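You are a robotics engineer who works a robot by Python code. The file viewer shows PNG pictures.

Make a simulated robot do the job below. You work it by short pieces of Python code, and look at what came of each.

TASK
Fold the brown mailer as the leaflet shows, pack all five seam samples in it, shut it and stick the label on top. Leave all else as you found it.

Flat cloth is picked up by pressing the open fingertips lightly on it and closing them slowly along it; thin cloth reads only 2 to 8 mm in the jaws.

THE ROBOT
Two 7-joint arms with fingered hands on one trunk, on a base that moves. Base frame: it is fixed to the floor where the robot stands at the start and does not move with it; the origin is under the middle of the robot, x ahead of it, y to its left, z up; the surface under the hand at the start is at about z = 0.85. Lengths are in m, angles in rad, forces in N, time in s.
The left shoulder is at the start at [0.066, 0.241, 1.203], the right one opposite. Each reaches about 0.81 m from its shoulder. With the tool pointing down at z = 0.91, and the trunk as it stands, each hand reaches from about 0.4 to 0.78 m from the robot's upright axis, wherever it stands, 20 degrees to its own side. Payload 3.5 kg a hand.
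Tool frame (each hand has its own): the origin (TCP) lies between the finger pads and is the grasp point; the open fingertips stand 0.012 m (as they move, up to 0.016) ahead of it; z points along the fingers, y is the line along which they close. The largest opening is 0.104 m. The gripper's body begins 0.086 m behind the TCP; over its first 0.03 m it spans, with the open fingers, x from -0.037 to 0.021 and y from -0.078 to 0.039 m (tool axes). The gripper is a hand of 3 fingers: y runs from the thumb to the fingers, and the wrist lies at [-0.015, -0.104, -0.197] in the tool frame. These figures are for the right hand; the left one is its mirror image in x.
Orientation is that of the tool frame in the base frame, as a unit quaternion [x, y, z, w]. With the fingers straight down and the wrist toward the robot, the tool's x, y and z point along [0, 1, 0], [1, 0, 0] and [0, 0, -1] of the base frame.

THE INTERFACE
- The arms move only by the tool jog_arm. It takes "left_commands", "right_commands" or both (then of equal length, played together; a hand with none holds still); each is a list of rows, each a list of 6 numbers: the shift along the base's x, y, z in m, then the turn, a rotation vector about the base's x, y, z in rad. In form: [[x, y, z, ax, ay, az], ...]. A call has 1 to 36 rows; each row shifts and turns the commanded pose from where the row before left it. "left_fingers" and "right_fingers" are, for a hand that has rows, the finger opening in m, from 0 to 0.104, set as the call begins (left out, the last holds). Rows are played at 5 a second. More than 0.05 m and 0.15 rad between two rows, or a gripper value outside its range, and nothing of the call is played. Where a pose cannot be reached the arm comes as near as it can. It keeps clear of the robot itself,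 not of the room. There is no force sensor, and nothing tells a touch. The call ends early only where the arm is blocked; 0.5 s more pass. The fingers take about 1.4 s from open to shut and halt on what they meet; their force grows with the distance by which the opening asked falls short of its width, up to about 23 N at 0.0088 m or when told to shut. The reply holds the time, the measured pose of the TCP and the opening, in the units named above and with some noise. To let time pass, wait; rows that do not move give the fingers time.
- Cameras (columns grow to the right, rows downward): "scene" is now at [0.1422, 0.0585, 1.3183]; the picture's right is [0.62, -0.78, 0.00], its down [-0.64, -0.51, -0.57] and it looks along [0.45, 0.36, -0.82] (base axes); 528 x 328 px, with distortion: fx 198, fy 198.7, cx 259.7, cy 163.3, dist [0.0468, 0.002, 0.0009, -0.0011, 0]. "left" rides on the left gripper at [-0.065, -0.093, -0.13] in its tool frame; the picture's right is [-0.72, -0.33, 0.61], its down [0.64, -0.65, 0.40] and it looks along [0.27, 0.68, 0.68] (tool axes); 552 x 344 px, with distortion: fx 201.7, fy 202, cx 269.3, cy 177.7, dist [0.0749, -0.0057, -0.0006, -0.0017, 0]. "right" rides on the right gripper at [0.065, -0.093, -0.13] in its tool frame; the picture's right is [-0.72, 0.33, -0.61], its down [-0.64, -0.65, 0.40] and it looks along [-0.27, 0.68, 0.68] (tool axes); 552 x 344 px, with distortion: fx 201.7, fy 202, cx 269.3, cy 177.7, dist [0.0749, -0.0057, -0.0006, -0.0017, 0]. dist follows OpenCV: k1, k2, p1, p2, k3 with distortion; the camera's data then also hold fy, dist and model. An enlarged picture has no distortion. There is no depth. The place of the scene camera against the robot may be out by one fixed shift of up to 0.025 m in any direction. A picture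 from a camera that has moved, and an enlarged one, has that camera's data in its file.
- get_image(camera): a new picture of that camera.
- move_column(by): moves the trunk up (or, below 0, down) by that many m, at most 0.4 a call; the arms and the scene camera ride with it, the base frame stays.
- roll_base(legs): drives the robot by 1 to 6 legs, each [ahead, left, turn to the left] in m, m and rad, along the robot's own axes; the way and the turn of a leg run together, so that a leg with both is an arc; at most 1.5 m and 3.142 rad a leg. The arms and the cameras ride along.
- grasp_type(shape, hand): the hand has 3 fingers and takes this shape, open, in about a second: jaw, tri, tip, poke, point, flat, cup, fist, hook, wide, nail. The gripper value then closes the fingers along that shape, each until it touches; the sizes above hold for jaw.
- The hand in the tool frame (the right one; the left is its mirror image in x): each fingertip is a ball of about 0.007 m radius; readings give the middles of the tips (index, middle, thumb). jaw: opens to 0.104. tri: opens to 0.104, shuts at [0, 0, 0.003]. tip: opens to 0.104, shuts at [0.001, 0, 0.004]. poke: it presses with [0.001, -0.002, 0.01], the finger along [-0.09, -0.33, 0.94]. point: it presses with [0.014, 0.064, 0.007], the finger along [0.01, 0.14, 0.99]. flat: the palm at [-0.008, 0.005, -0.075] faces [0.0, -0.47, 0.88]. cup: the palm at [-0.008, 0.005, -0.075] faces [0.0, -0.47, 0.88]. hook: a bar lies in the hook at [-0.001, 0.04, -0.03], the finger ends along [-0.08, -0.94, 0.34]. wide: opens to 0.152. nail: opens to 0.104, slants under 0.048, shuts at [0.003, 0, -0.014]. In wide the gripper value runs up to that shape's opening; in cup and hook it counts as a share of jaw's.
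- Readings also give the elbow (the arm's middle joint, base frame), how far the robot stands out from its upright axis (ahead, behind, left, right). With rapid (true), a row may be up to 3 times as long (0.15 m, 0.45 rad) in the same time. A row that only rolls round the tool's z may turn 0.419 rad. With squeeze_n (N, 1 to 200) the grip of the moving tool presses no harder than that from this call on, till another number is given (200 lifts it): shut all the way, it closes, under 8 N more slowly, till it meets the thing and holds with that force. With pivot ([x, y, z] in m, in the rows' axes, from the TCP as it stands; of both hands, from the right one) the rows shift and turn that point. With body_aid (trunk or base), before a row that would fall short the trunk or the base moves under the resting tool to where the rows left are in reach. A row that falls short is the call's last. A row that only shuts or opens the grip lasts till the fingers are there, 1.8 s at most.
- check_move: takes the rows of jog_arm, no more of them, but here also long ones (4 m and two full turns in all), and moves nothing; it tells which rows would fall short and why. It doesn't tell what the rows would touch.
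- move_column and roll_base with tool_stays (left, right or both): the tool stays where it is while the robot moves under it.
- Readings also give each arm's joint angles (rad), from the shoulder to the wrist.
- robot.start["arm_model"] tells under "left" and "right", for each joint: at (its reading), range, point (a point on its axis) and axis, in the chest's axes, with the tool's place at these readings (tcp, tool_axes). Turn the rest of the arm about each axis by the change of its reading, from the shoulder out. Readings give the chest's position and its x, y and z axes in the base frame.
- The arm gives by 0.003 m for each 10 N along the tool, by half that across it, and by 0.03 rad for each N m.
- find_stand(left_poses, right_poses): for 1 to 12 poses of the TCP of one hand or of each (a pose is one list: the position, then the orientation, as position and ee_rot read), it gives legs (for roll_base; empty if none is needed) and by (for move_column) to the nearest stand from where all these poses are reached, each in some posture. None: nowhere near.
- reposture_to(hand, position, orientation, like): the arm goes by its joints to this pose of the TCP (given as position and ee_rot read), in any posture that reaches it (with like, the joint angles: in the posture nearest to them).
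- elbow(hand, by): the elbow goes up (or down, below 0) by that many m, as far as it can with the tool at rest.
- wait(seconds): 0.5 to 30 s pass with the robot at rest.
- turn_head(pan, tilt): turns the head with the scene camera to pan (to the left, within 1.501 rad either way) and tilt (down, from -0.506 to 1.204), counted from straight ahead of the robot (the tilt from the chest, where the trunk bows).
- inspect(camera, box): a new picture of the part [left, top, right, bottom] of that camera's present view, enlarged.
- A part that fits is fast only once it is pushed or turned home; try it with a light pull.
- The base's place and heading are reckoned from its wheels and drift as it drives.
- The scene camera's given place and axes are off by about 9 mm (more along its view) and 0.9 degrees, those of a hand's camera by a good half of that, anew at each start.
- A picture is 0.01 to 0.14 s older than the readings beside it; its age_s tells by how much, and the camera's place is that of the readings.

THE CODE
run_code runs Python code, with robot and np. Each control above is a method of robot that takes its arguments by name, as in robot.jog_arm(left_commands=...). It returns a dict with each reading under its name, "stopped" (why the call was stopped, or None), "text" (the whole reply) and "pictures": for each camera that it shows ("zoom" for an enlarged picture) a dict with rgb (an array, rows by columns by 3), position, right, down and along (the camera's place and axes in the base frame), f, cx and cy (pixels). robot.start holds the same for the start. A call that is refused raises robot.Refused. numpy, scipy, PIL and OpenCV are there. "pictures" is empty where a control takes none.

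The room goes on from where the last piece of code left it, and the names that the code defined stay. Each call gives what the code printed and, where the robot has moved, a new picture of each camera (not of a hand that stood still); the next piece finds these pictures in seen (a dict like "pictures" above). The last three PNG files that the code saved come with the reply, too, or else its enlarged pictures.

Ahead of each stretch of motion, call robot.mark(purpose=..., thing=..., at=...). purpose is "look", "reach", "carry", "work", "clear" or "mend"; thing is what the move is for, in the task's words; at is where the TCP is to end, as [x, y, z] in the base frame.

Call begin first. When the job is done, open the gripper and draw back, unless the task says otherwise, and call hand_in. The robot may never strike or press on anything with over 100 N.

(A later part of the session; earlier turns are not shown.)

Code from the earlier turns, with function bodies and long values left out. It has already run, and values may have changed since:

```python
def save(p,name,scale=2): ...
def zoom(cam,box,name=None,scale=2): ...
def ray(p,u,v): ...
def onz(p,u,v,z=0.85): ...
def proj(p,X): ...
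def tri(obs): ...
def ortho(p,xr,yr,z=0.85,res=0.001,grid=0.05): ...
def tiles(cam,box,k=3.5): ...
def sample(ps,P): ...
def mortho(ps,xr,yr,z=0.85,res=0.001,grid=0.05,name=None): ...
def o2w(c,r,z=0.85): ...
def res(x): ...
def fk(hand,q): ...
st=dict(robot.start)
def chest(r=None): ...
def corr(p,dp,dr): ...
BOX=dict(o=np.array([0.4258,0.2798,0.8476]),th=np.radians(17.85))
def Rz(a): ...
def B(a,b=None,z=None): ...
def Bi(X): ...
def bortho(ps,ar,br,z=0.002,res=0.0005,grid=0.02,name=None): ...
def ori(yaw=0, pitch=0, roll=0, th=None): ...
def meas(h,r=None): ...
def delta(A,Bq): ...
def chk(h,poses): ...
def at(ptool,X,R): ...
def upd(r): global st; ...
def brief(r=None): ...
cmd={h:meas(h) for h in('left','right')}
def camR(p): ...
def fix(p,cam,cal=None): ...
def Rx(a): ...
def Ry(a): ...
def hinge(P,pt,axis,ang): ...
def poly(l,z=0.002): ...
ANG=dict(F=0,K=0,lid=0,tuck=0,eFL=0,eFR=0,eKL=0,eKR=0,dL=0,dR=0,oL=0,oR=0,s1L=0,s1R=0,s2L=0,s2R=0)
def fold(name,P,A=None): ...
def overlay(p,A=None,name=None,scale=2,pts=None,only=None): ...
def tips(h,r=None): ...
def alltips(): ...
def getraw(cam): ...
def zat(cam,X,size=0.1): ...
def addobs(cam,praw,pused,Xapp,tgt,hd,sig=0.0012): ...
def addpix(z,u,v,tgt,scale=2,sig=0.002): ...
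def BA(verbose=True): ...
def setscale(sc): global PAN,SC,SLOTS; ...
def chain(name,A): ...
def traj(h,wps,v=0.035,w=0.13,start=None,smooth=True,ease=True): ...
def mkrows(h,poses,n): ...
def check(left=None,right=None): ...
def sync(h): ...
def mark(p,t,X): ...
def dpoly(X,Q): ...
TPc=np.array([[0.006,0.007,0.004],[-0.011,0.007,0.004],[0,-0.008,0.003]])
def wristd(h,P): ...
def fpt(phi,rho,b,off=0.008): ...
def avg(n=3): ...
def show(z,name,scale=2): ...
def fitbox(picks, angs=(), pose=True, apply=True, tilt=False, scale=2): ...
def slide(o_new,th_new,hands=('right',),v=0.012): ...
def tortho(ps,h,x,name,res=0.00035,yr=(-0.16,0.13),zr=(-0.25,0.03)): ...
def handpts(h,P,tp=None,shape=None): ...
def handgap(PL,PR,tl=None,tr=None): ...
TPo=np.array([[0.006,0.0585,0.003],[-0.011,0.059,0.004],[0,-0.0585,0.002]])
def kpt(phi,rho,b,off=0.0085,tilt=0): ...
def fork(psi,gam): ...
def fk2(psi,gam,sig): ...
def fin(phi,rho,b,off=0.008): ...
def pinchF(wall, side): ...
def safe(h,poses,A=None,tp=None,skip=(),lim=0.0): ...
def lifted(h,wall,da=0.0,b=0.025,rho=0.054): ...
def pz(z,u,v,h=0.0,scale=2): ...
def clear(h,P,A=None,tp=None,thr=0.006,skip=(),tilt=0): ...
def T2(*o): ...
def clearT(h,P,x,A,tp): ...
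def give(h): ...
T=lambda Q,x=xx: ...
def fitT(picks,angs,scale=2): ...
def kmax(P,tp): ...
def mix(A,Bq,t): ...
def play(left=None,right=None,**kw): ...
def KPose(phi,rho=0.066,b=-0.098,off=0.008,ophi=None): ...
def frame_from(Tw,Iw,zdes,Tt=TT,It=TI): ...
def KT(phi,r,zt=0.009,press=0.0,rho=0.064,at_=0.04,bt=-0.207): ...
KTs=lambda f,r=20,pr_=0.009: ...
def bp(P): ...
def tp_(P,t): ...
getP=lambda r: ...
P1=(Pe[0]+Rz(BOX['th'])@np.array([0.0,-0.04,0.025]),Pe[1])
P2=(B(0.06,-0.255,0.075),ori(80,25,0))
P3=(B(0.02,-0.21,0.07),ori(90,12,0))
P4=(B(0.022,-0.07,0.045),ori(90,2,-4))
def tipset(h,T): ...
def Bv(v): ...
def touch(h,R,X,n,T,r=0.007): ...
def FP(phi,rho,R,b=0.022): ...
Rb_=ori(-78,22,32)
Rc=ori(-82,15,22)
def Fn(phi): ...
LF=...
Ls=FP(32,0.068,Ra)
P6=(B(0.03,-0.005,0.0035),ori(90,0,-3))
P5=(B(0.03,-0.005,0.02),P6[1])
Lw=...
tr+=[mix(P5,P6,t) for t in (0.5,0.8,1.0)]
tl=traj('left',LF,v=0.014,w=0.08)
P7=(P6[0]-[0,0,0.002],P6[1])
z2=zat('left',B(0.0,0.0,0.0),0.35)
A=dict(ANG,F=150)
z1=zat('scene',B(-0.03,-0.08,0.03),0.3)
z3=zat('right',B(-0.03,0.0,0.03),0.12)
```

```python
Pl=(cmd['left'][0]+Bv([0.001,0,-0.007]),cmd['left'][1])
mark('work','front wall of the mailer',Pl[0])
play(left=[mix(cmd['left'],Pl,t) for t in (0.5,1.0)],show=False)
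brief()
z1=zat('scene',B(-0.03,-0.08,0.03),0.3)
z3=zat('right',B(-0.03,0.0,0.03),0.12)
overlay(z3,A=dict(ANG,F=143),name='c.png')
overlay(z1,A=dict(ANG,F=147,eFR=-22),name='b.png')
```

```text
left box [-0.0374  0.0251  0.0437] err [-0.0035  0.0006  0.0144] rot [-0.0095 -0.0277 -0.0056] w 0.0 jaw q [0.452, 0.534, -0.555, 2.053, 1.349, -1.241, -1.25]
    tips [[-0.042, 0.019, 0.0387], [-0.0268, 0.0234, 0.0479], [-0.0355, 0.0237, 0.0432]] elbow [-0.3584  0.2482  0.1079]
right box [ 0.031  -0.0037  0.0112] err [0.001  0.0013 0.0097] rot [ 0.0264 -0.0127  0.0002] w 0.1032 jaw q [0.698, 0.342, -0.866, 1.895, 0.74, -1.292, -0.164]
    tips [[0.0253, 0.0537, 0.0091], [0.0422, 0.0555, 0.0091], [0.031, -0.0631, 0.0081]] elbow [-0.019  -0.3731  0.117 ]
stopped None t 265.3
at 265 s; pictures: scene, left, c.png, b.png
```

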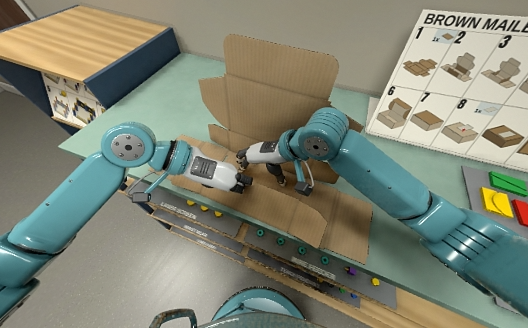

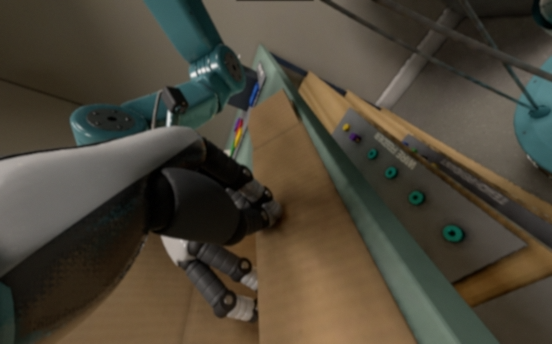

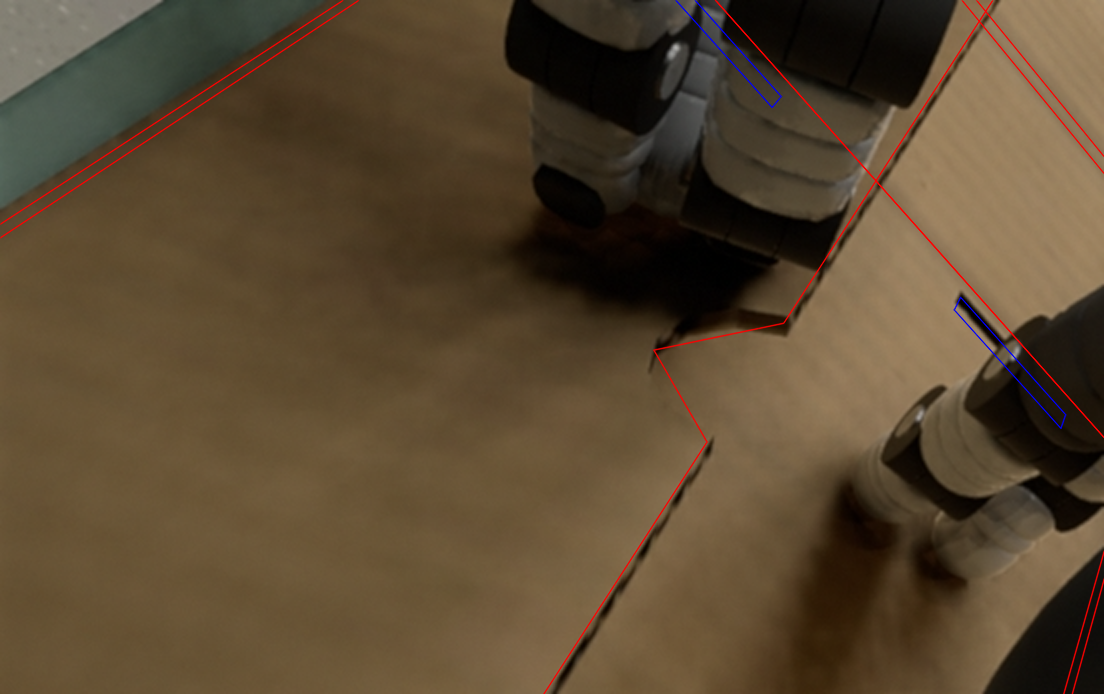

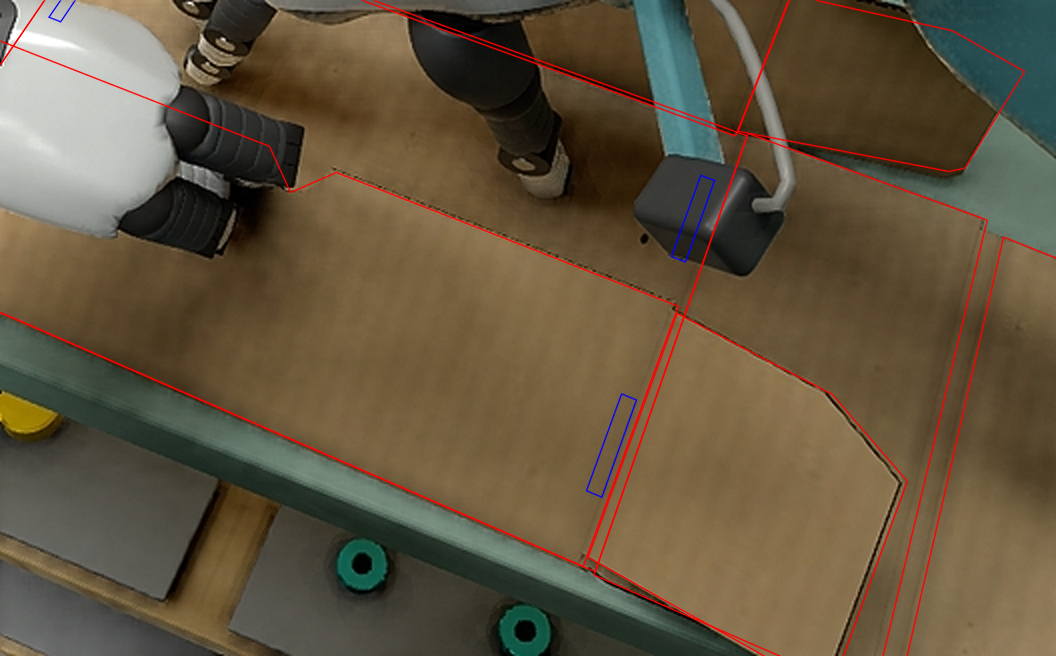

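```python
print(fold('eFL',np.array([[-0.1066,0.167,0.002]]),dict(ANG,F=90,eFL=90)))
def face(name,a,b,A,side=-1):
    """world point on the outer (side -1) or inner face of a panel at flat a,b, and that face's normal"""
    Q=fold(name,np.array([[a,b,0.001+0.001*side],[a,b,0.001+0.011*side]]),A)
    X=B(Q[0]); n=B(Q[1])-X
    return X,n/np.linalg.norm(n)
def EP(h,name,e,R,r=0.052,ht=0.03,A=None,T=None):
    A=dict(ANG if A is None else A); A[name]=e
    sa=-1 if name[1]=='F' else 1; sb=1 if name[2]=='L' else -1
    X,n=face(name,sa*(0.0766+ht),sb*(0.1152+r),A)
    return touch(h,R,X,n,TPc if T is None else T),A
A2=dict(ANG,F=86,eFL=-12,eFR=-12,eKL=-12,eKR=-12)
PR2=(B(0.0,-0.04,0.002),ori(90,0,0))
Tl=tipset('left',TPc)
print('front')
EF=[]
for e,R,r in [(-32,ori(-90,32,18),0.056),(0,ori(-90,34,15),0.055),(30,ori(-90,36,10),0.053),(60,ori(-90,40,5),0.052),(90,ori(-90,42,0),0.052),(120,ori(-90,42,-4),0.053),(140,ori(-90,42,-8),0.055),(154,ori(-90,42,-10),0.057)]:
    P,A=EP('left','eFL',e,R,r,A=A2); EF.append(P)
    print(e,bp(P)[0],round(wristd('left',P),3),clear('left',P,A,tp=Tl,thr=0.008),handgap(P,PR2,Tl,TPo))
print('back')
EK=[]
A3=dict(A2,eFL=92)
for e,R,r in [(-32,ori(-90,46,-12),0.056),(0,ori(-90,46,-8),0.055),(30,ori(-90,45,-3),0.053),(60,ori(-90,44,3),0.052),(90,ori(-90,44,8),0.052),(120,ori(-90,44,12),0.053),(140,ori(-90,44,14),0.055),(154,ori(-90,44,15),0.057)]:
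    P,A=EP('left','eKL',e,R,r,A=A3); EK.append(P)
    print(e,bp(P)[0],round(wristd('left',P),3),clear('left',P,A,tp=Tl,thr=0.008),handgap(P,PR2,Tl,TPo))
```

```text
[[-0.0249  0.1142  0.031 ]]
front
-32 [-0.1214, 0.1595, 0.0295] 0.44 {'thumb/eFL': -0.003, 'finger/eFL': 0.002} (0.162, 'finger', 'finger')
0 [-0.0975, 0.1739, 0.0311] 0.472 {'finger/eFL': 0.002} (0.161, 'finger', 'finger')
30 [-0.0697, 0.1738, 0.0331] 0.501 {'finger/eFL': 0.001} (0.15, 'finger', 'finger')
60 [-0.0437, 0.1591, 0.0348] 0.526 {'finger/eFL': 0.001} (0.131, 'finger', 'finger')
90 [-0.0285, 0.1311, 0.0359] 0.532 {'finger/eFL': 0.003} (0.102, 'finger', 'finger')
120 [-0.0271, 0.1057, 0.0361] 0.526 {'finger/eFL': 0.003} (0.077, 'finger', 'finger')
140 [-0.0329, 0.0872, 0.0358] 0.518 {'finger/eFL': 0.003} (0.059, 'finger', 'finger')
154 [-0.0411, 0.0748, 0.0353] 0.509 {'finger/eFL': 0.003} (0.049, 'finger', 'finger')
back
-32 [0.1183, 0.1592, 0.0305] 0.682 {'thumb/eKL': -0.005, 'finger/eKL': 0.0} (0.162, 'finger', 'finger')
0 [0.0918, 0.1742, 0.0316] 0.663 {'thumb/eKL': 0.005, 'finger/eKL': 0.0} (0.161, 'finger', 'finger')
30 [0.0642, 0.1734, 0.0327] 0.634 {'finger/eKL': 0.001} (0.15, 'finger', 'finger')
60 [0.0389, 0.1584, 0.0337] 0.599 {'finger/eKL': 0.001} (0.13, 'finger', 'finger')
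90 [0.0242, 0.131, 0.0342] 0.569 {'finger/eKL': 0.003} (0.103, 'finger', 'finger')
120 [0.0225, 0.1061, 0.0341] 0.552 {'finger/eFL': 0.007, 'finger/eKL': 0.004} (0.078, 'finger', 'finger')
140 [0.028, 0.0878, 0.0338] 0.547 {'finger/eKL': 0.004} (0.061, 'finger', 'finger')
154 [0.036, 0.0754, 0.0334] 0.548 {'finger/eKL': 0.004} (0.05, 'finger', 'finger')
at 265 s; pictures: none, as the robot has not moved
```

```python
def Tw(w):
    """jaw tips (right-hand frame) at opening w"""
    return np.array([[0.006,0.007+w/2,0.004],[-0.011,0.007+w/2,0.004],[0,-0.0075-w/2,0.0025]])
res=[]
for w in (0.0,0.06,0.104):
  for yaw in (-20,-35,-50,-65,-80):
    for pitch in (0,10,20,30,40):
      for roll in (-45,-30,-15,0,15):
        R=ori(yaw,pitch,roll); ok=True; m=1; wd=0
        for e in (-28,0,25):
            P,A=EP('left','eKL',e,R,0.058,ht=0.04,A=A3,T=Tw(w)[:2] if w>0 else TPc)
            d=wristd('left',P); wd=max(wd,d)
            if d>0.60: ok=False;break
            c=clear('left',P,A,tp=tipset('left',Tw(w)),thr=0.02)
            for k,v in c.items():
                if k=='finger/eKL' : v=v+0.006
                m=min(m,v)
            if m<0.0: ok=False;break
        if ok: res.append((round(wd,3),round(m,3),w,yaw,pitch,roll))
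res.sort()
for r in res[:40]: print(r)
```

```text
(0.413, 0.0, 0.06, -20, 20, 0)
(0.441, 0.002, 0.06, -20, 20, -15)
(0.452, 0.003, 0.06, -20, 10, -15)
(0.455, 0.001, 0.06, -35, 20, 0)
(0.472, 0.003, 0.06, -20, 20, -30)
(0.488, 0.006, 0.06, -20, 10, -30)
(0.489, 0.003, 0.06, -35, 20, -15)
(0.496, 0.007, 0.06, -35, 10, -15)
(0.498, -0.0, 0.06, -50, 10, 0)
(0.502, 0.002, 0.06, -20, 20, -45)
(0.504, 0.001, 0.06, -50, 20, 0)
(0.508, 0.004, 0.06, -35, 0, -15)
(0.51, 0.008, 0.06, -20, 0, -30)
(0.514, 0.0, 0.06, -35, 30, -30)
(0.523, 0.004, 0.06, -35, 20, -30)
(0.524, 0.006, 0.06, -20, 10, -45)
(0.537, 0.007, 0.06, -35, 10, -30)
(0.538, 0.0, 0.104, -20, 0, -45)
(0.539, 0.001, 0.06, -35, 30, -45)
(0.54, 0.004, 0.06, -50, 20, -15)
(0.542, 0.0, 0.06, -50, 30, -15)
(0.542, 0.008, 0.06, -50, 10, -15)
(0.543, 0.003, 0.06, -65, 10, 0)
(0.549, 0.009, 0.06, -50, 0, -15)
(0.55, 0.008, 0.06, -20, 0, -45)
(0.554, 0.001, 0.06, -65, 20, 0)
(0.555, 0.01, 0.06, -35, 0, -30)
(0.556, 0.005, 0.06, -35, 20, -45)
(0.569, 0.003, 0.06, -50, 30, -30)
(0.571, 0.001, 0.06, -80, 0, 0)
(0.576, 0.007, 0.06, -50, 20, -30)
(0.577, 0.008, 0.06, -35, 10, -45)
(0.581, 0.001, 0.06, -50, 40, -45)
(0.586, 0.002, 0.06, -80, 10, 0)
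(0.586, 0.009, 0.06, -50, 10, -30)
(0.587, 0.008, 0.06, -65, 0, -15)
(0.588, 0.0, 0.104, -65, 0, -15)
(0.588, 0.008, 0.06, -65, 10, -15)
(0.591, 0.001, 0.104, -35, 0, -45)
(0.591, 0.005, 0.06, -65, 20, -15)
at 265 s; pictures: none, as the robot has not moved
```

```python
T6=Tw(0.06); Tl=tipset('left',T6)
EF=[];EFA=[]
for e,R,r in [(-34,ori(-88,18,14),0.056),(0,ori(-88,18,12),0.055),(30,ori(-88,19,9),0.053),(60,ori(-88,20,5),0.052),(90,ori(-88,20,0),0.052),(120,ori(-88,20,-5),0.053),(140,ori(-88,20,-10),0.055),(155,ori(-88,20,-12),0.057)]:
    P,A=EP('left','eFL',e,R,r,ht=0.04,A=A2,T=T6[:2]); EF.append(P)
    print(e,bp(P)[0],round(wristd('left',P),3),clear('left',P,A,tp=Tl,thr=0.008),handgap(P,PR2,Tl,TPo))
print('back')
EK=[]
for e,R,r in [(-30,ori(-35,10,-20),0.058),(0,ori(-37,10,-18),0.058),(30,ori(-45,13,-10),0.055),(60,ori(-60,17,0),0.053),(90,ori(-72,20,7),0.052),(120,ori(-80,20,12),0.053),(140,ori(-84,20,14),0.055),(155,ori(-86,20,15),0.057)]:
    P,A=EP('left','eKL',e,R,r,ht=0.04,A=A3,T=T6[:2]); EK.append(P)
    print(e,bp(P)[0],round(wristd('left',P),3),clear('left',P,A,tp=Tl,thr=0.008),handgap(P,PR2,Tl,TPo))
relF=[FP(135,0.062,Rc),FP(118,0.066,ori(-80,18,26)),FP(98,0.066,ori(-80,18,28),b=0.024),FP(72,0.066,ori(-80,18,28),b=0.03)]
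go=[(B(-0.135,0.09,0.06),ori(-84,18,22)),(B(-0.138,0.16,0.042),ori(-87,18,16)),EF[0]]
t=traj('left',go,start=relF[-1])
for p in t: print(bp(p)[0],round(wristd('left',p),3),clear('left',p,A2,tp=Tl,thr=0.008))
```

```text
-34 [-0.125, 0.1896, 0.0298] 0.41 {'finger/eFL': 0.001} (0.167, 'finger', 'finger')
0 [-0.0979, 0.2066, 0.0317] 0.441 {'finger/eFL': 0.001} (0.166, 'finger', 'finger')
30 [-0.0686, 0.2049, 0.0332] 0.468 {'finger/eFL': 0.001} (0.154, 'finger', 'finger')
60 [-0.0435, 0.1876, 0.0345] 0.485 {'finger/eFL': 0.001} (0.132, 'finger', 'finger')
90 [-0.0313, 0.1595, 0.0356] 0.489 {'finger/eFL': 0.001} (0.103, 'finger', 'finger')
120 [-0.032, 0.1355, 0.0358] 0.488 {'finger/eFL': 0.002} (0.08, 'finger', 'finger')
140 [-0.0384, 0.1184, 0.0358] 0.486 {'finger/eFL': 0.003} (0.064, 'finger', 'finger')
155 [-0.0469, 0.1061, 0.0353] 0.479 {'finger/eFL': 0.003} (0.054, 'finger', 'finger')
back
-30 [0.0827, 0.1797, 0.0378] 0.51 {'finger/eKL': 0.001} (0.165, 'finger', 'finger')
0 [0.0598, 0.193, 0.0388] 0.497 {'finger/eKL': 0.002} (0.163, 'finger', 'finger')
30 [0.0365, 0.1947, 0.0376] 0.475 {'finger/eKL': 0.001} (0.15, 'finger', 'finger')
60 [0.0198, 0.1854, 0.0356] 0.47 {'finger/eKL': -0.002} (0.13, 'finger', 'finger')
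90 [0.014, 0.1598, 0.034] 0.47 {'finger/eKL': 0.001} (0.102, 'finger', 'finger')
120 [0.0203, 0.1336, 0.0339] 0.472 {'finger/eKL': 0.002} (0.077, 'finger', 'finger')
140 [0.0286, 0.1178, 0.0337] 0.478 {'finger/eKL': 0.003} (0.062, 'finger', 'finger')
155 [0.038, 0.106, 0.0333] 0.484 {'finger/eKL': 0.004} (0.052, 'finger', 'finger')
[-0.1239, 0.0484, 0.0601] 0.28 {}
[-0.1337, 0.0803, 0.06] 0.299 {}
[-0.1365, 0.113, 0.0571] 0.326 {}
[-0.1378, 0.1457, 0.047] 0.358 {}
[-0.1335, 0.1755, 0.0361] 0.391 {}
[-0.125, 0.1896, 0.0298] 0.41 {}
at 265 s; pictures: none, as the robot has not moved
```

```python
tl=traj('left',relF,v=0.022)
mark('work','front wall of the mailer',tl[-1][0])
play(left=tl,show=False)
tl=traj('left',go,v=0.03)
PRu=(B(0.025,-0.012,0.018),ori(90,0,-2)); PRv=(B(0.002,-0.038,0.018),ori(90,0,0))
tr=[PRu,mix(PRu,PRv,0.6),PRv,mix(PRv,PR2,0.55),mix(PRv,PR2,0.85),PR2]
mark('reach','front left ear of the mailer',EF[0][0])
play(left=tl,right=tr,lf=0.06,show=False)
brief()
z1=zat('scene',B(0.0,0.03,0.03),0.6)
z2=zat('left',B(-0.06,0.1,0.04),0.25)
z3=zat('right',B(-0.05,0.0,0.04),340)
overlay(z1,A=A2,name='a.png');overlay(z2,A=A2,name='b.png');overlay(z3,A=A2,name='c.png')
```

```text
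left box [-0.1273  0.191   0.0321] err [-0.0023  0.0015  0.0023] rot [-0.0006 -0.0057 -0.0013] w 0.0579 jaw q [0.337, 0.897, -0.283, 1.794, 1.894, -1.518, -1.688]
    tips [[-0.1336, 0.1554, 0.0382], [-0.1172, 0.1545, 0.0422], [-0.1247, 0.2256, 0.018]] elbow [-0.4311  0.3127  0.1664]
right box [ 0.0016 -0.0393  0.012 ] err [0.0016 0.0007 0.01  ] rot [ 0.0222 -0.0052 -0.0045] w 0.0978 jaw q [0.613, 0.435, -0.836, 2.065, 0.771, -1.326, -0.099]
    tips [[-0.0041, 0.0181, 0.01], [0.0125, 0.0197, 0.01], [0.0019, -0.0995, 0.0102]] elbow [-0.031  -0.4089  0.1103]
stopped None t 269.5
at 270 s; pictures: scene, right, left, a.png, b.png, c.png
```

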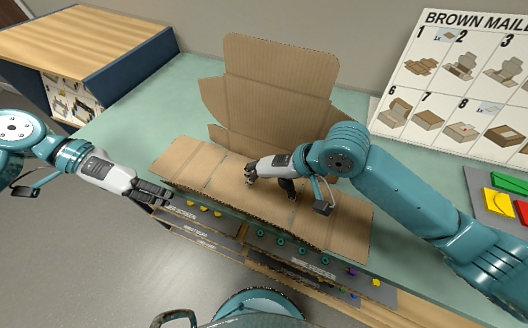

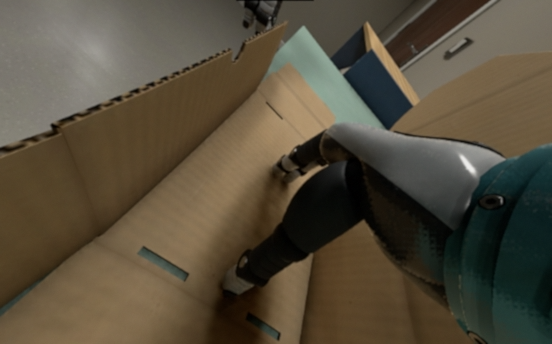

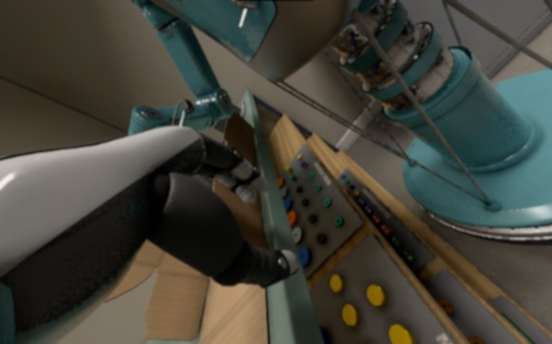

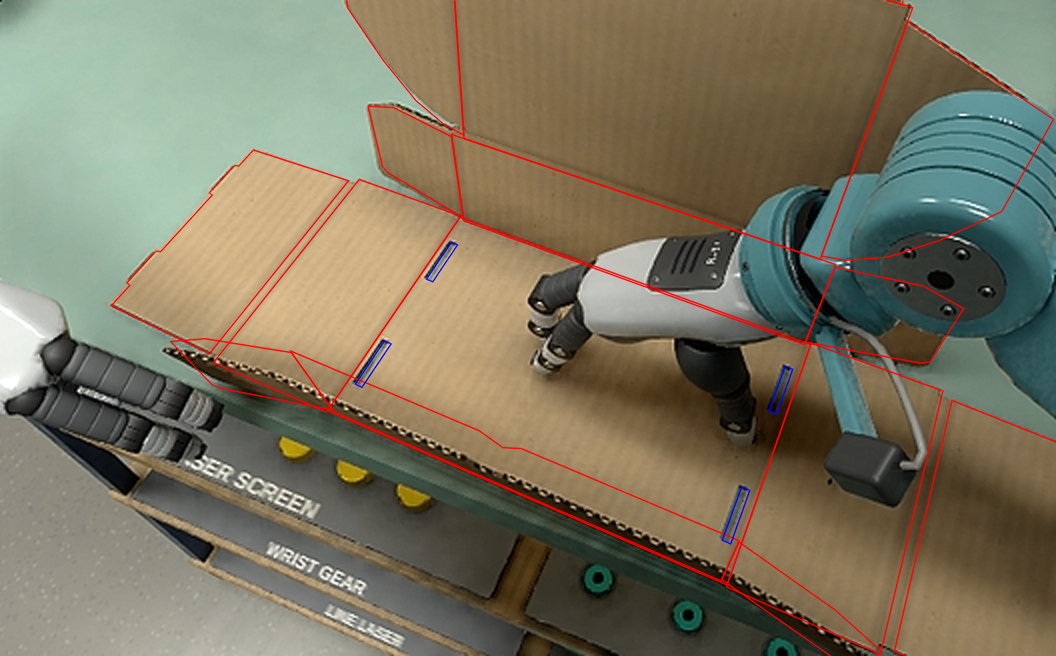

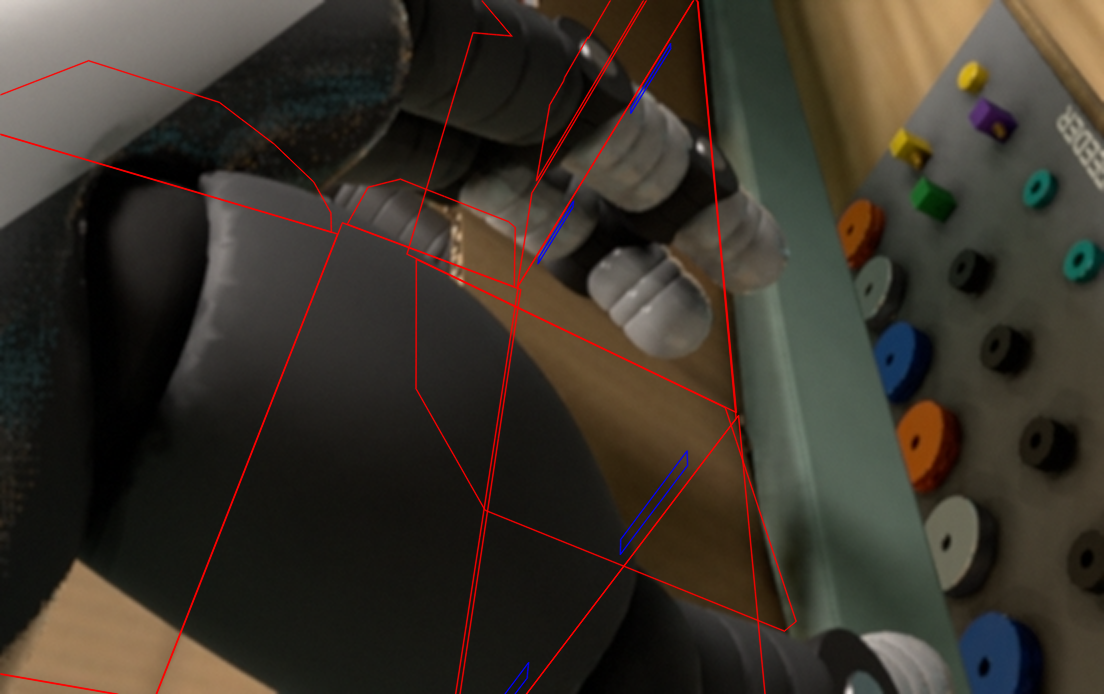

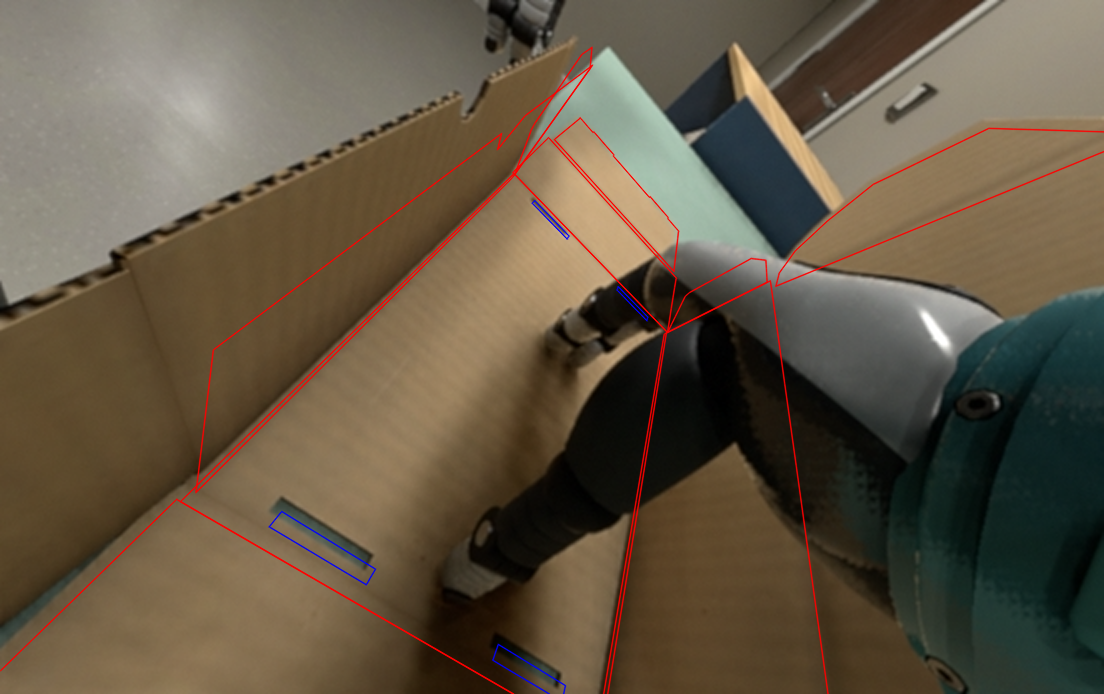

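```python
ANG.update(F=75,eFL=0,eFR=0)
pk2=[(z3,461,96,'F',-155.5,-11),(z3,113,256,'F',-155.5,-116.5),(z3,577,38,'eFL',-150.5,164),(z1,164,349,'eFL',-138,189)]
fitbox(pk2,angs=('F','eFL'),pose=False)
overlay(z3,name='c.png')
```

```text
move [74.3331 -5.9368] turn None  {'F': 74.3, 'eFL': -5.9} res mm [1.2 3.4 0.2 0.7]
at 270 s; pictures: c.png
```

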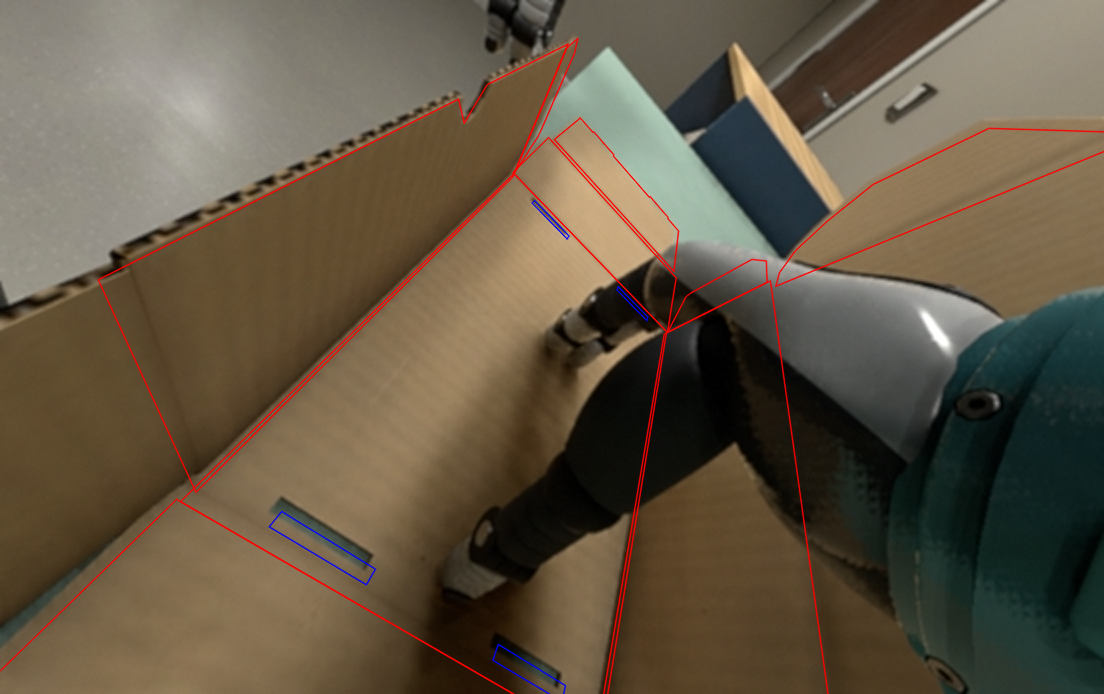

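```python
PR3=(B(0.027,-0.042,0.002),ori(90,0,-3))
PRu=(B(0.004,-0.04,0.017),ori(90,0,0)); PRv=(B(0.026,-0.042,0.017),PR3[1])
tr=[PRu,PRv,mix(PRv,PR3,0.55),mix(PRv,PR3,0.85),PR3]
b_=0.018
path=[(B(-0.145,0.14,0.045),ori(-85,18,20)),(B(-0.14,0.06,0.056),ori(-80,20,28)),FP(76,0.064,ori(-78,22,32),b_),FP(100,0.066,Rb_,b_),FP(122,0.068,ori(-80,18,27),b_),FP(137,0.065,Rc,b_),FP(153,0.056,Rc,b_)]
Pl=(path[-1][0]+Bv([0.001,0,-0.008]),Rc)
tl=traj('left',path+[Pl],v=0.02)
print(len(tl),handgap(Pl,PR3,tipset('left',TPc),TPo))
mark('mend','front wall of the mailer',Pl[0])
play(left=tl,right=tr,lf=0.0,show=False)
brief()
z1=zat('scene',B(-0.03,-0.08,0.03),0.3)
z3=zat('right',B(-0.03,0.0,0.03),0.2)
overlay(z3,A=dict(ANG,F=145),name='c.png')
overlay(z1,A=dict(ANG,F=147,eFR=-22),name='b.png')
```

```text
16 (0.024, 'finger', 'finger')
left box [-0.0367  0.0175  0.0423] err [-0.0037 -0.003   0.0135] rot [-0.0052 -0.0197 -0.0097] w 0.0 jaw q [0.457, 0.529, -0.572, 2.061, 1.332, -1.239, -1.229]
    tips [[-0.0404, 0.0134, 0.0373], [-0.0257, 0.0192, 0.0467], [-0.0357, 0.0182, 0.0418]] elbow [-0.3569  0.2439  0.1042]
right box [ 0.0282 -0.0424  0.0121] err [ 0.0012 -0.0004  0.0101] rot [ 0.0222 -0.0069  0.0001] w 0.1032 jaw q [0.644, 0.45, -0.827, 2.014, 0.78, -1.302, -0.155]
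    tips [[0.0225, 0.015, 0.0098], [0.0404, 0.0179, 0.0107], [0.0289, -0.1015, 0.0089]] elbow [-0.0269 -0.4094  0.1192]
stopped None t 274.0
at 274 s; pictures: scene, right, left, c.png, b.png
```

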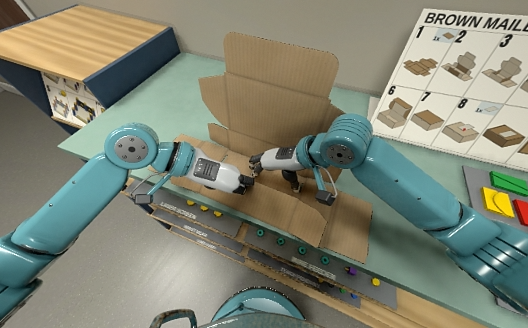

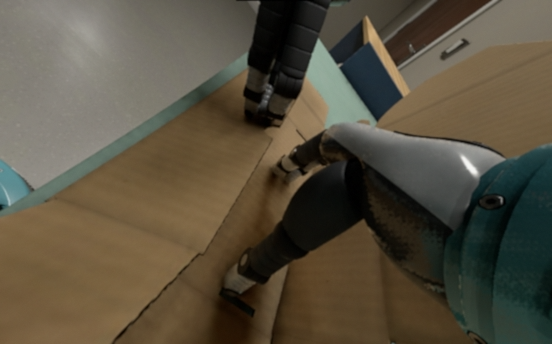

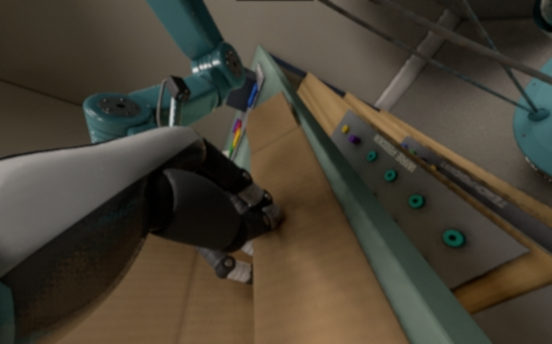

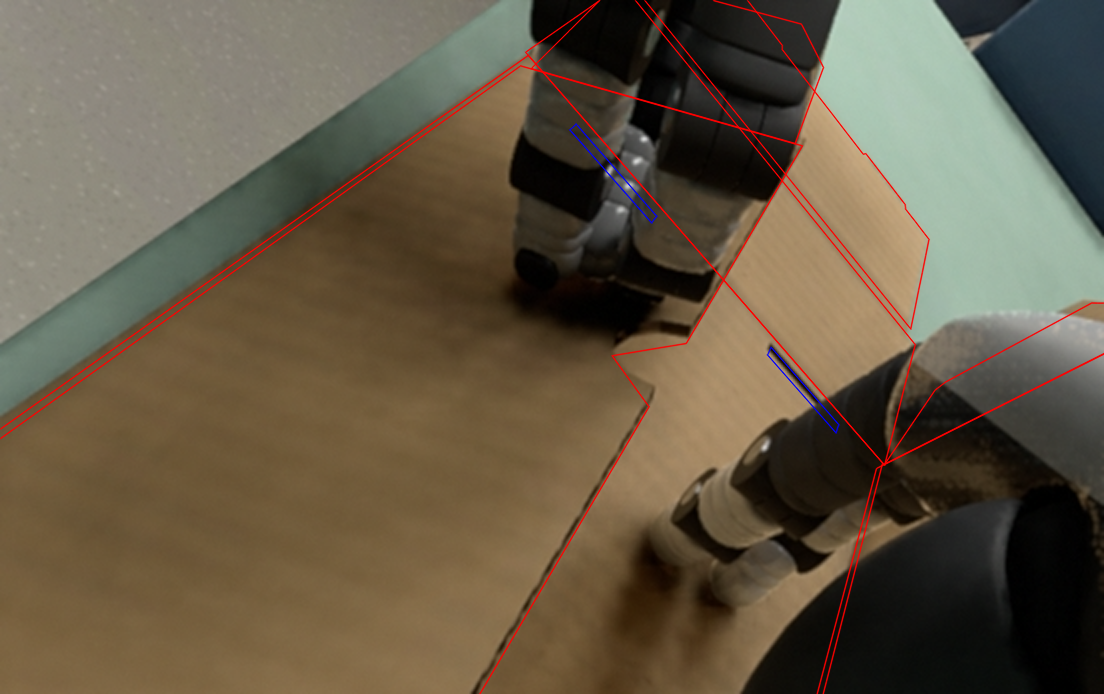

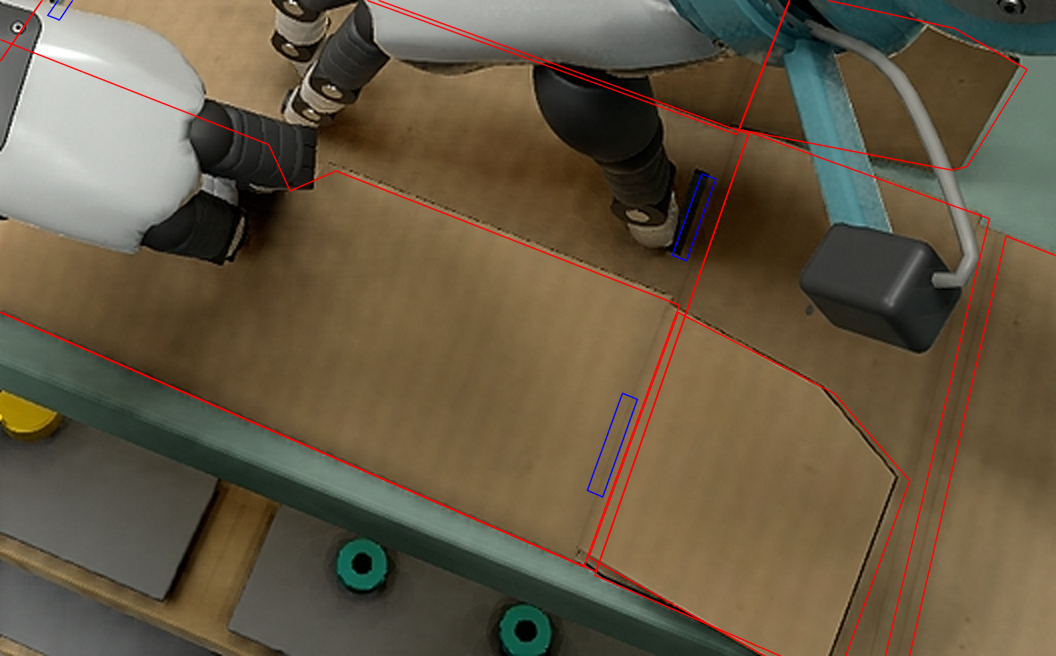

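```python
Pl2=(cmd['left'][0]+Bv([0.0005,0,-0.004]),cmd['left'][1])
mark('work','front wall of the mailer',Pl2[0])
play(left=[Pl2],show=False)
print(give('left'))
for i in range(3):
    upd(robot.wait(seconds=4)); print(st['clock'],give('left'),Bi(tips('left')).round(4)[1])
z3=zat('right',B(-0.03,0.0,0.03),0.2)
overlay(z3,A=dict(ANG,F=148),name='c.png')
```

```text
[-0.0037 -0.0036  0.017 ]
278.6 [-0.0037 -0.0036  0.017 ] [-0.0251  0.0186  0.0463]
283.0 [-0.0037 -0.0036  0.017 ] [-0.0252  0.0186  0.0463]
287.4 [-0.0037 -0.0036  0.017 ] [-0.0252  0.0186  0.0463]
at 289 s; pictures: scene, right, c.png
```

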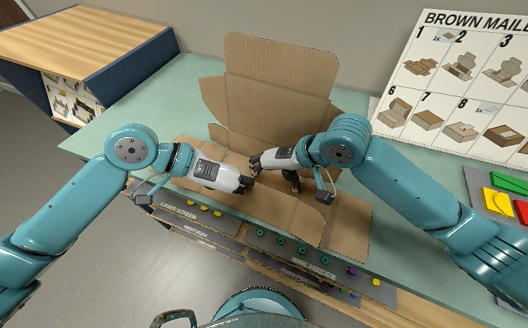

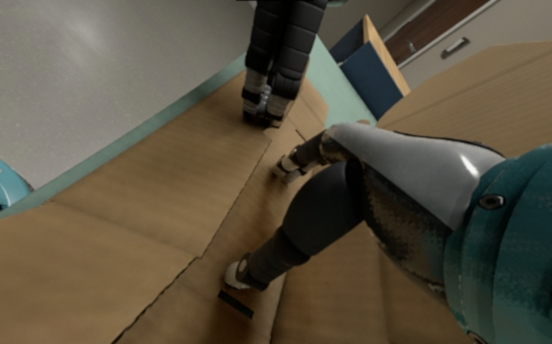

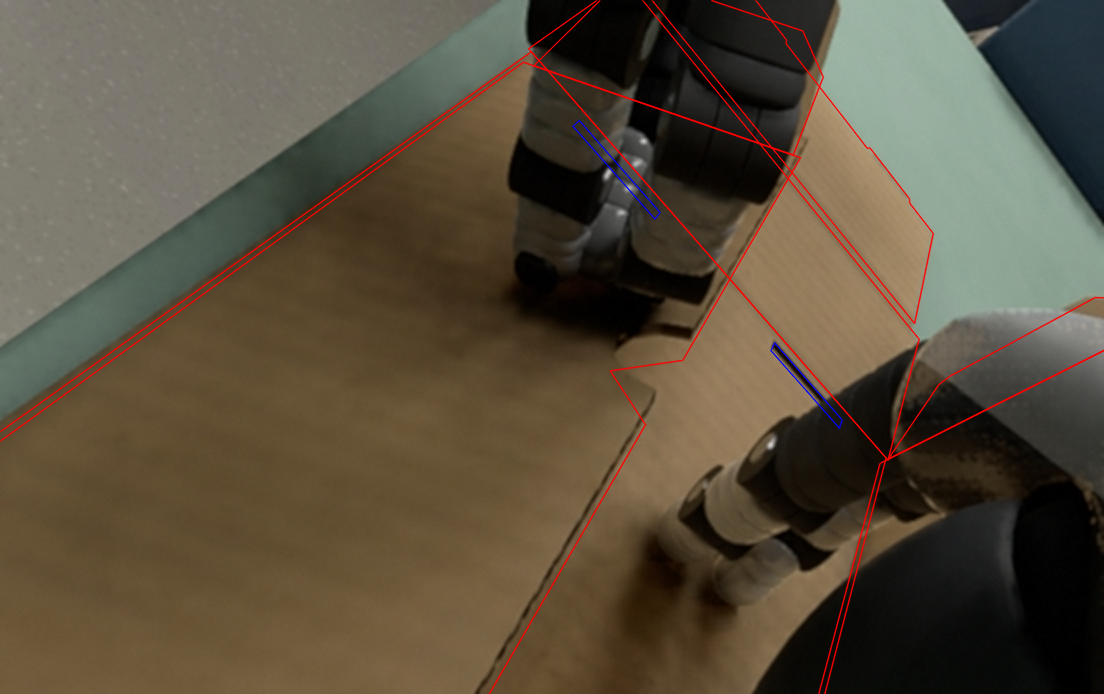

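```python
relF=[FP(135,0.062,Rc,b_),FP(118,0.066,ori(-80,18,26),b_),FP(98,0.066,ori(-80,18,28),b=0.022),FP(70,0.066,ori(-80,18,28),b=0.03)]
tl=traj('left',relF,v=0.022)
mark('work','front wall of the mailer',tl[-1][0])
play(left=tl,show=False)
go=[(B(-0.137,0.09,0.056),ori(-84,18,22)),(B(-0.139,0.16,0.042),ori(-87,18,16)),EF[0]]
tl=traj('left',go,v=0.03)
mark('reach','front left ear of the mailer',EF[0][0])
play(left=tl,lf=0.06,show=False)
brief()
z1=zat('scene',B(0.0,0.03,0.03),0.6)
z3=zat('right',B(-0.05,0.0,0.04),340)
overlay(z1,A=dict(ANG,F=85),name='a.png');overlay(z3,A=dict(ANG,F=85),name='c.png')
```

```text
left box [-0.1273  0.1902  0.0312] err [-0.0024  0.0007  0.0014] rot [-0.0025  0.0003 -0.0024] w 0.0593 jaw q [0.34, 0.89, -0.281, 1.792, 1.888, -1.525, -1.681]
    tips [[-0.1344, 0.1535, 0.037], [-0.1175, 0.1541, 0.0414], [-0.1255, 0.2257, 0.0164]] elbow [-0.4323  0.3126  0.168 ]
right box [ 0.0276 -0.0395  0.0114] err [0.0006 0.0025 0.0094] rot [ 0.0201 -0.0029 -0.002 ] w 0.0922 jaw q [0.648, 0.447, -0.829, 2.014, 0.78, -1.307, -0.152]
    tips [[0.022, 0.0179, 0.009], [0.0388, 0.0199, 0.0094], [0.0273, -0.0951, 0.009]] elbow [-0.0245 -0.4067  0.1162]
stopped None t 293.5
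at 296 s; pictures: scene, left, a.png, c.png
```

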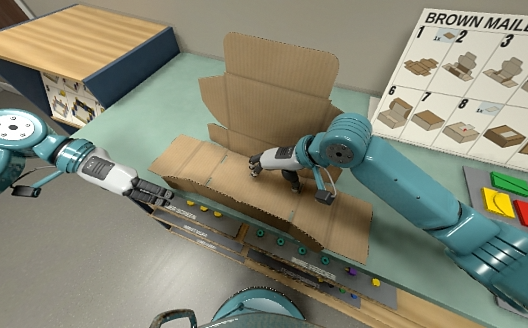

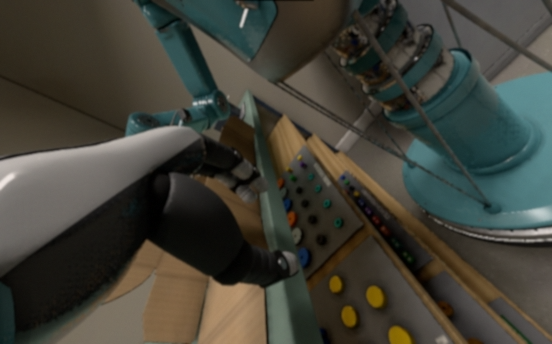

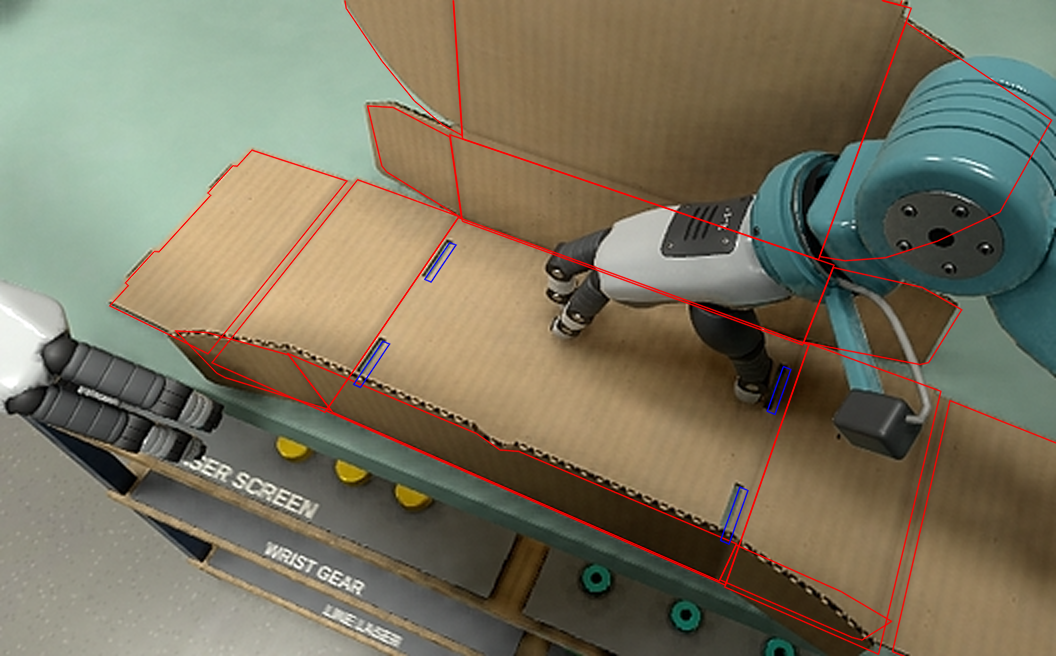

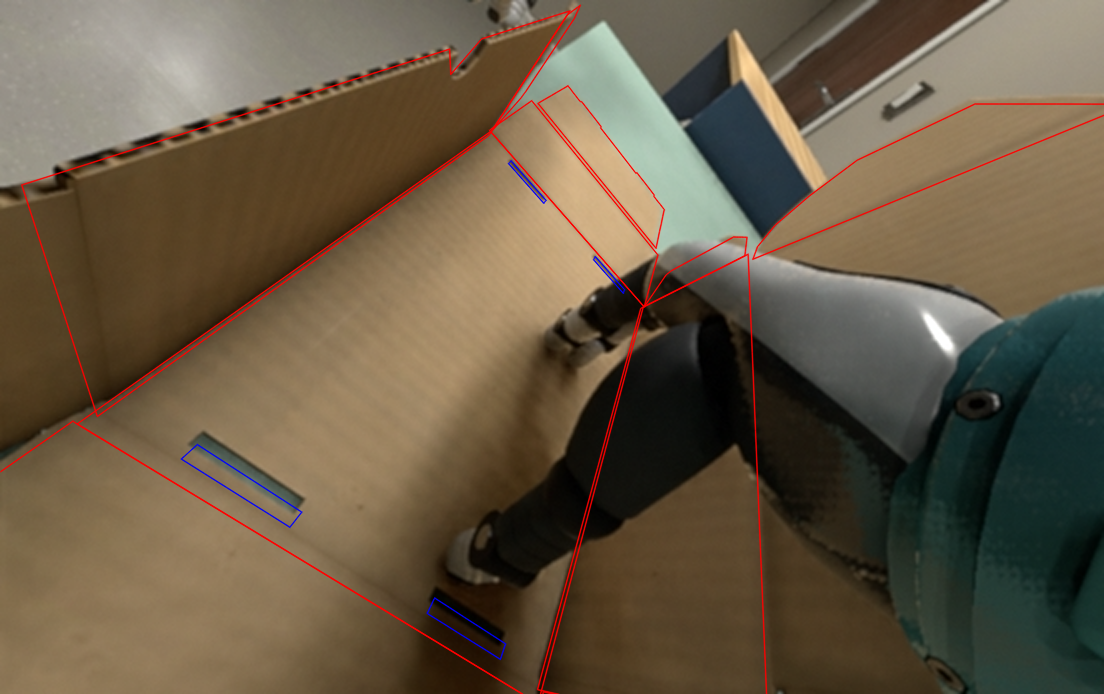

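```python
BOX['o']=BOX['o']+Bv([0,0.0025,0])
ANG.update(F=85,eFL=-10,eFR=-10)
A2=dict(ANG)
EF=[]
for e,R,r in [(0,ori(-88,18,12),0.055),(30,ori(-88,19,9),0.053),(60,ori(-88,20,5),0.052),(90,ori(-88,20,0),0.052),(120,ori(-88,20,-5),0.053),(138,ori(-88,20,-10),0.055),(151,ori(-88,20,-12),0.057)]:
    P,A=EP('left','eFL',e,R,r,ht=0.04,A=A2,T=T6[:2]); EF.append(P)
tl=traj('left',EF,v=0.016)
mark('work','front left ear of the mailer',tl[-1][0])
play(left=tl,show=False)
brief()
z1=zat('scene',B(-0.03,0.08,0.03),0.3)
z2=zat('left',B(-0.05,0.08,0.04),0.25)
z3=zat('right',B(-0.05,0.06,0.04),0.25)
A=dict(ANG,eFL=145,F=80)
overlay(z1,A=A,name='a.png');overlay(z2,A=A,name='b.png');overlay(z3,A=A,name='c.png')
```

```text
left box [-0.0454  0.1093  0.0378] err [-0.0005  0.0006  0.0016] rot [-0.0064 -0.0049  0.001 ] w 0.065 jaw q [0.791, 0.506, -0.609, 1.412, 1.772, -1.719, -1.215]
    tips [[-0.0487, 0.0731, 0.048], [-0.0304, 0.0663, 0.0462], [-0.0505, 0.1439, 0.0218]] elbow [-0.2825  0.2647  0.1534]
right box [ 0.0296 -0.0431  0.0107] err [0.0026 0.0014 0.0087] rot [ 0.0244 -0.0068 -0.0099] w 0.0951 jaw q [0.641, 0.45, -0.824, 2.018, 0.773, -1.297, -0.15]
    tips [[0.0245, 0.0144, 0.0086], [0.0403, 0.0183, 0.0099], [0.029, -0.1021, 0.0088]] elbow [-0.0233 -0.4114  0.1173]
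stopped None t 299.8
at 303 s; pictures: scene, left, a.png, b.png, c.png
```

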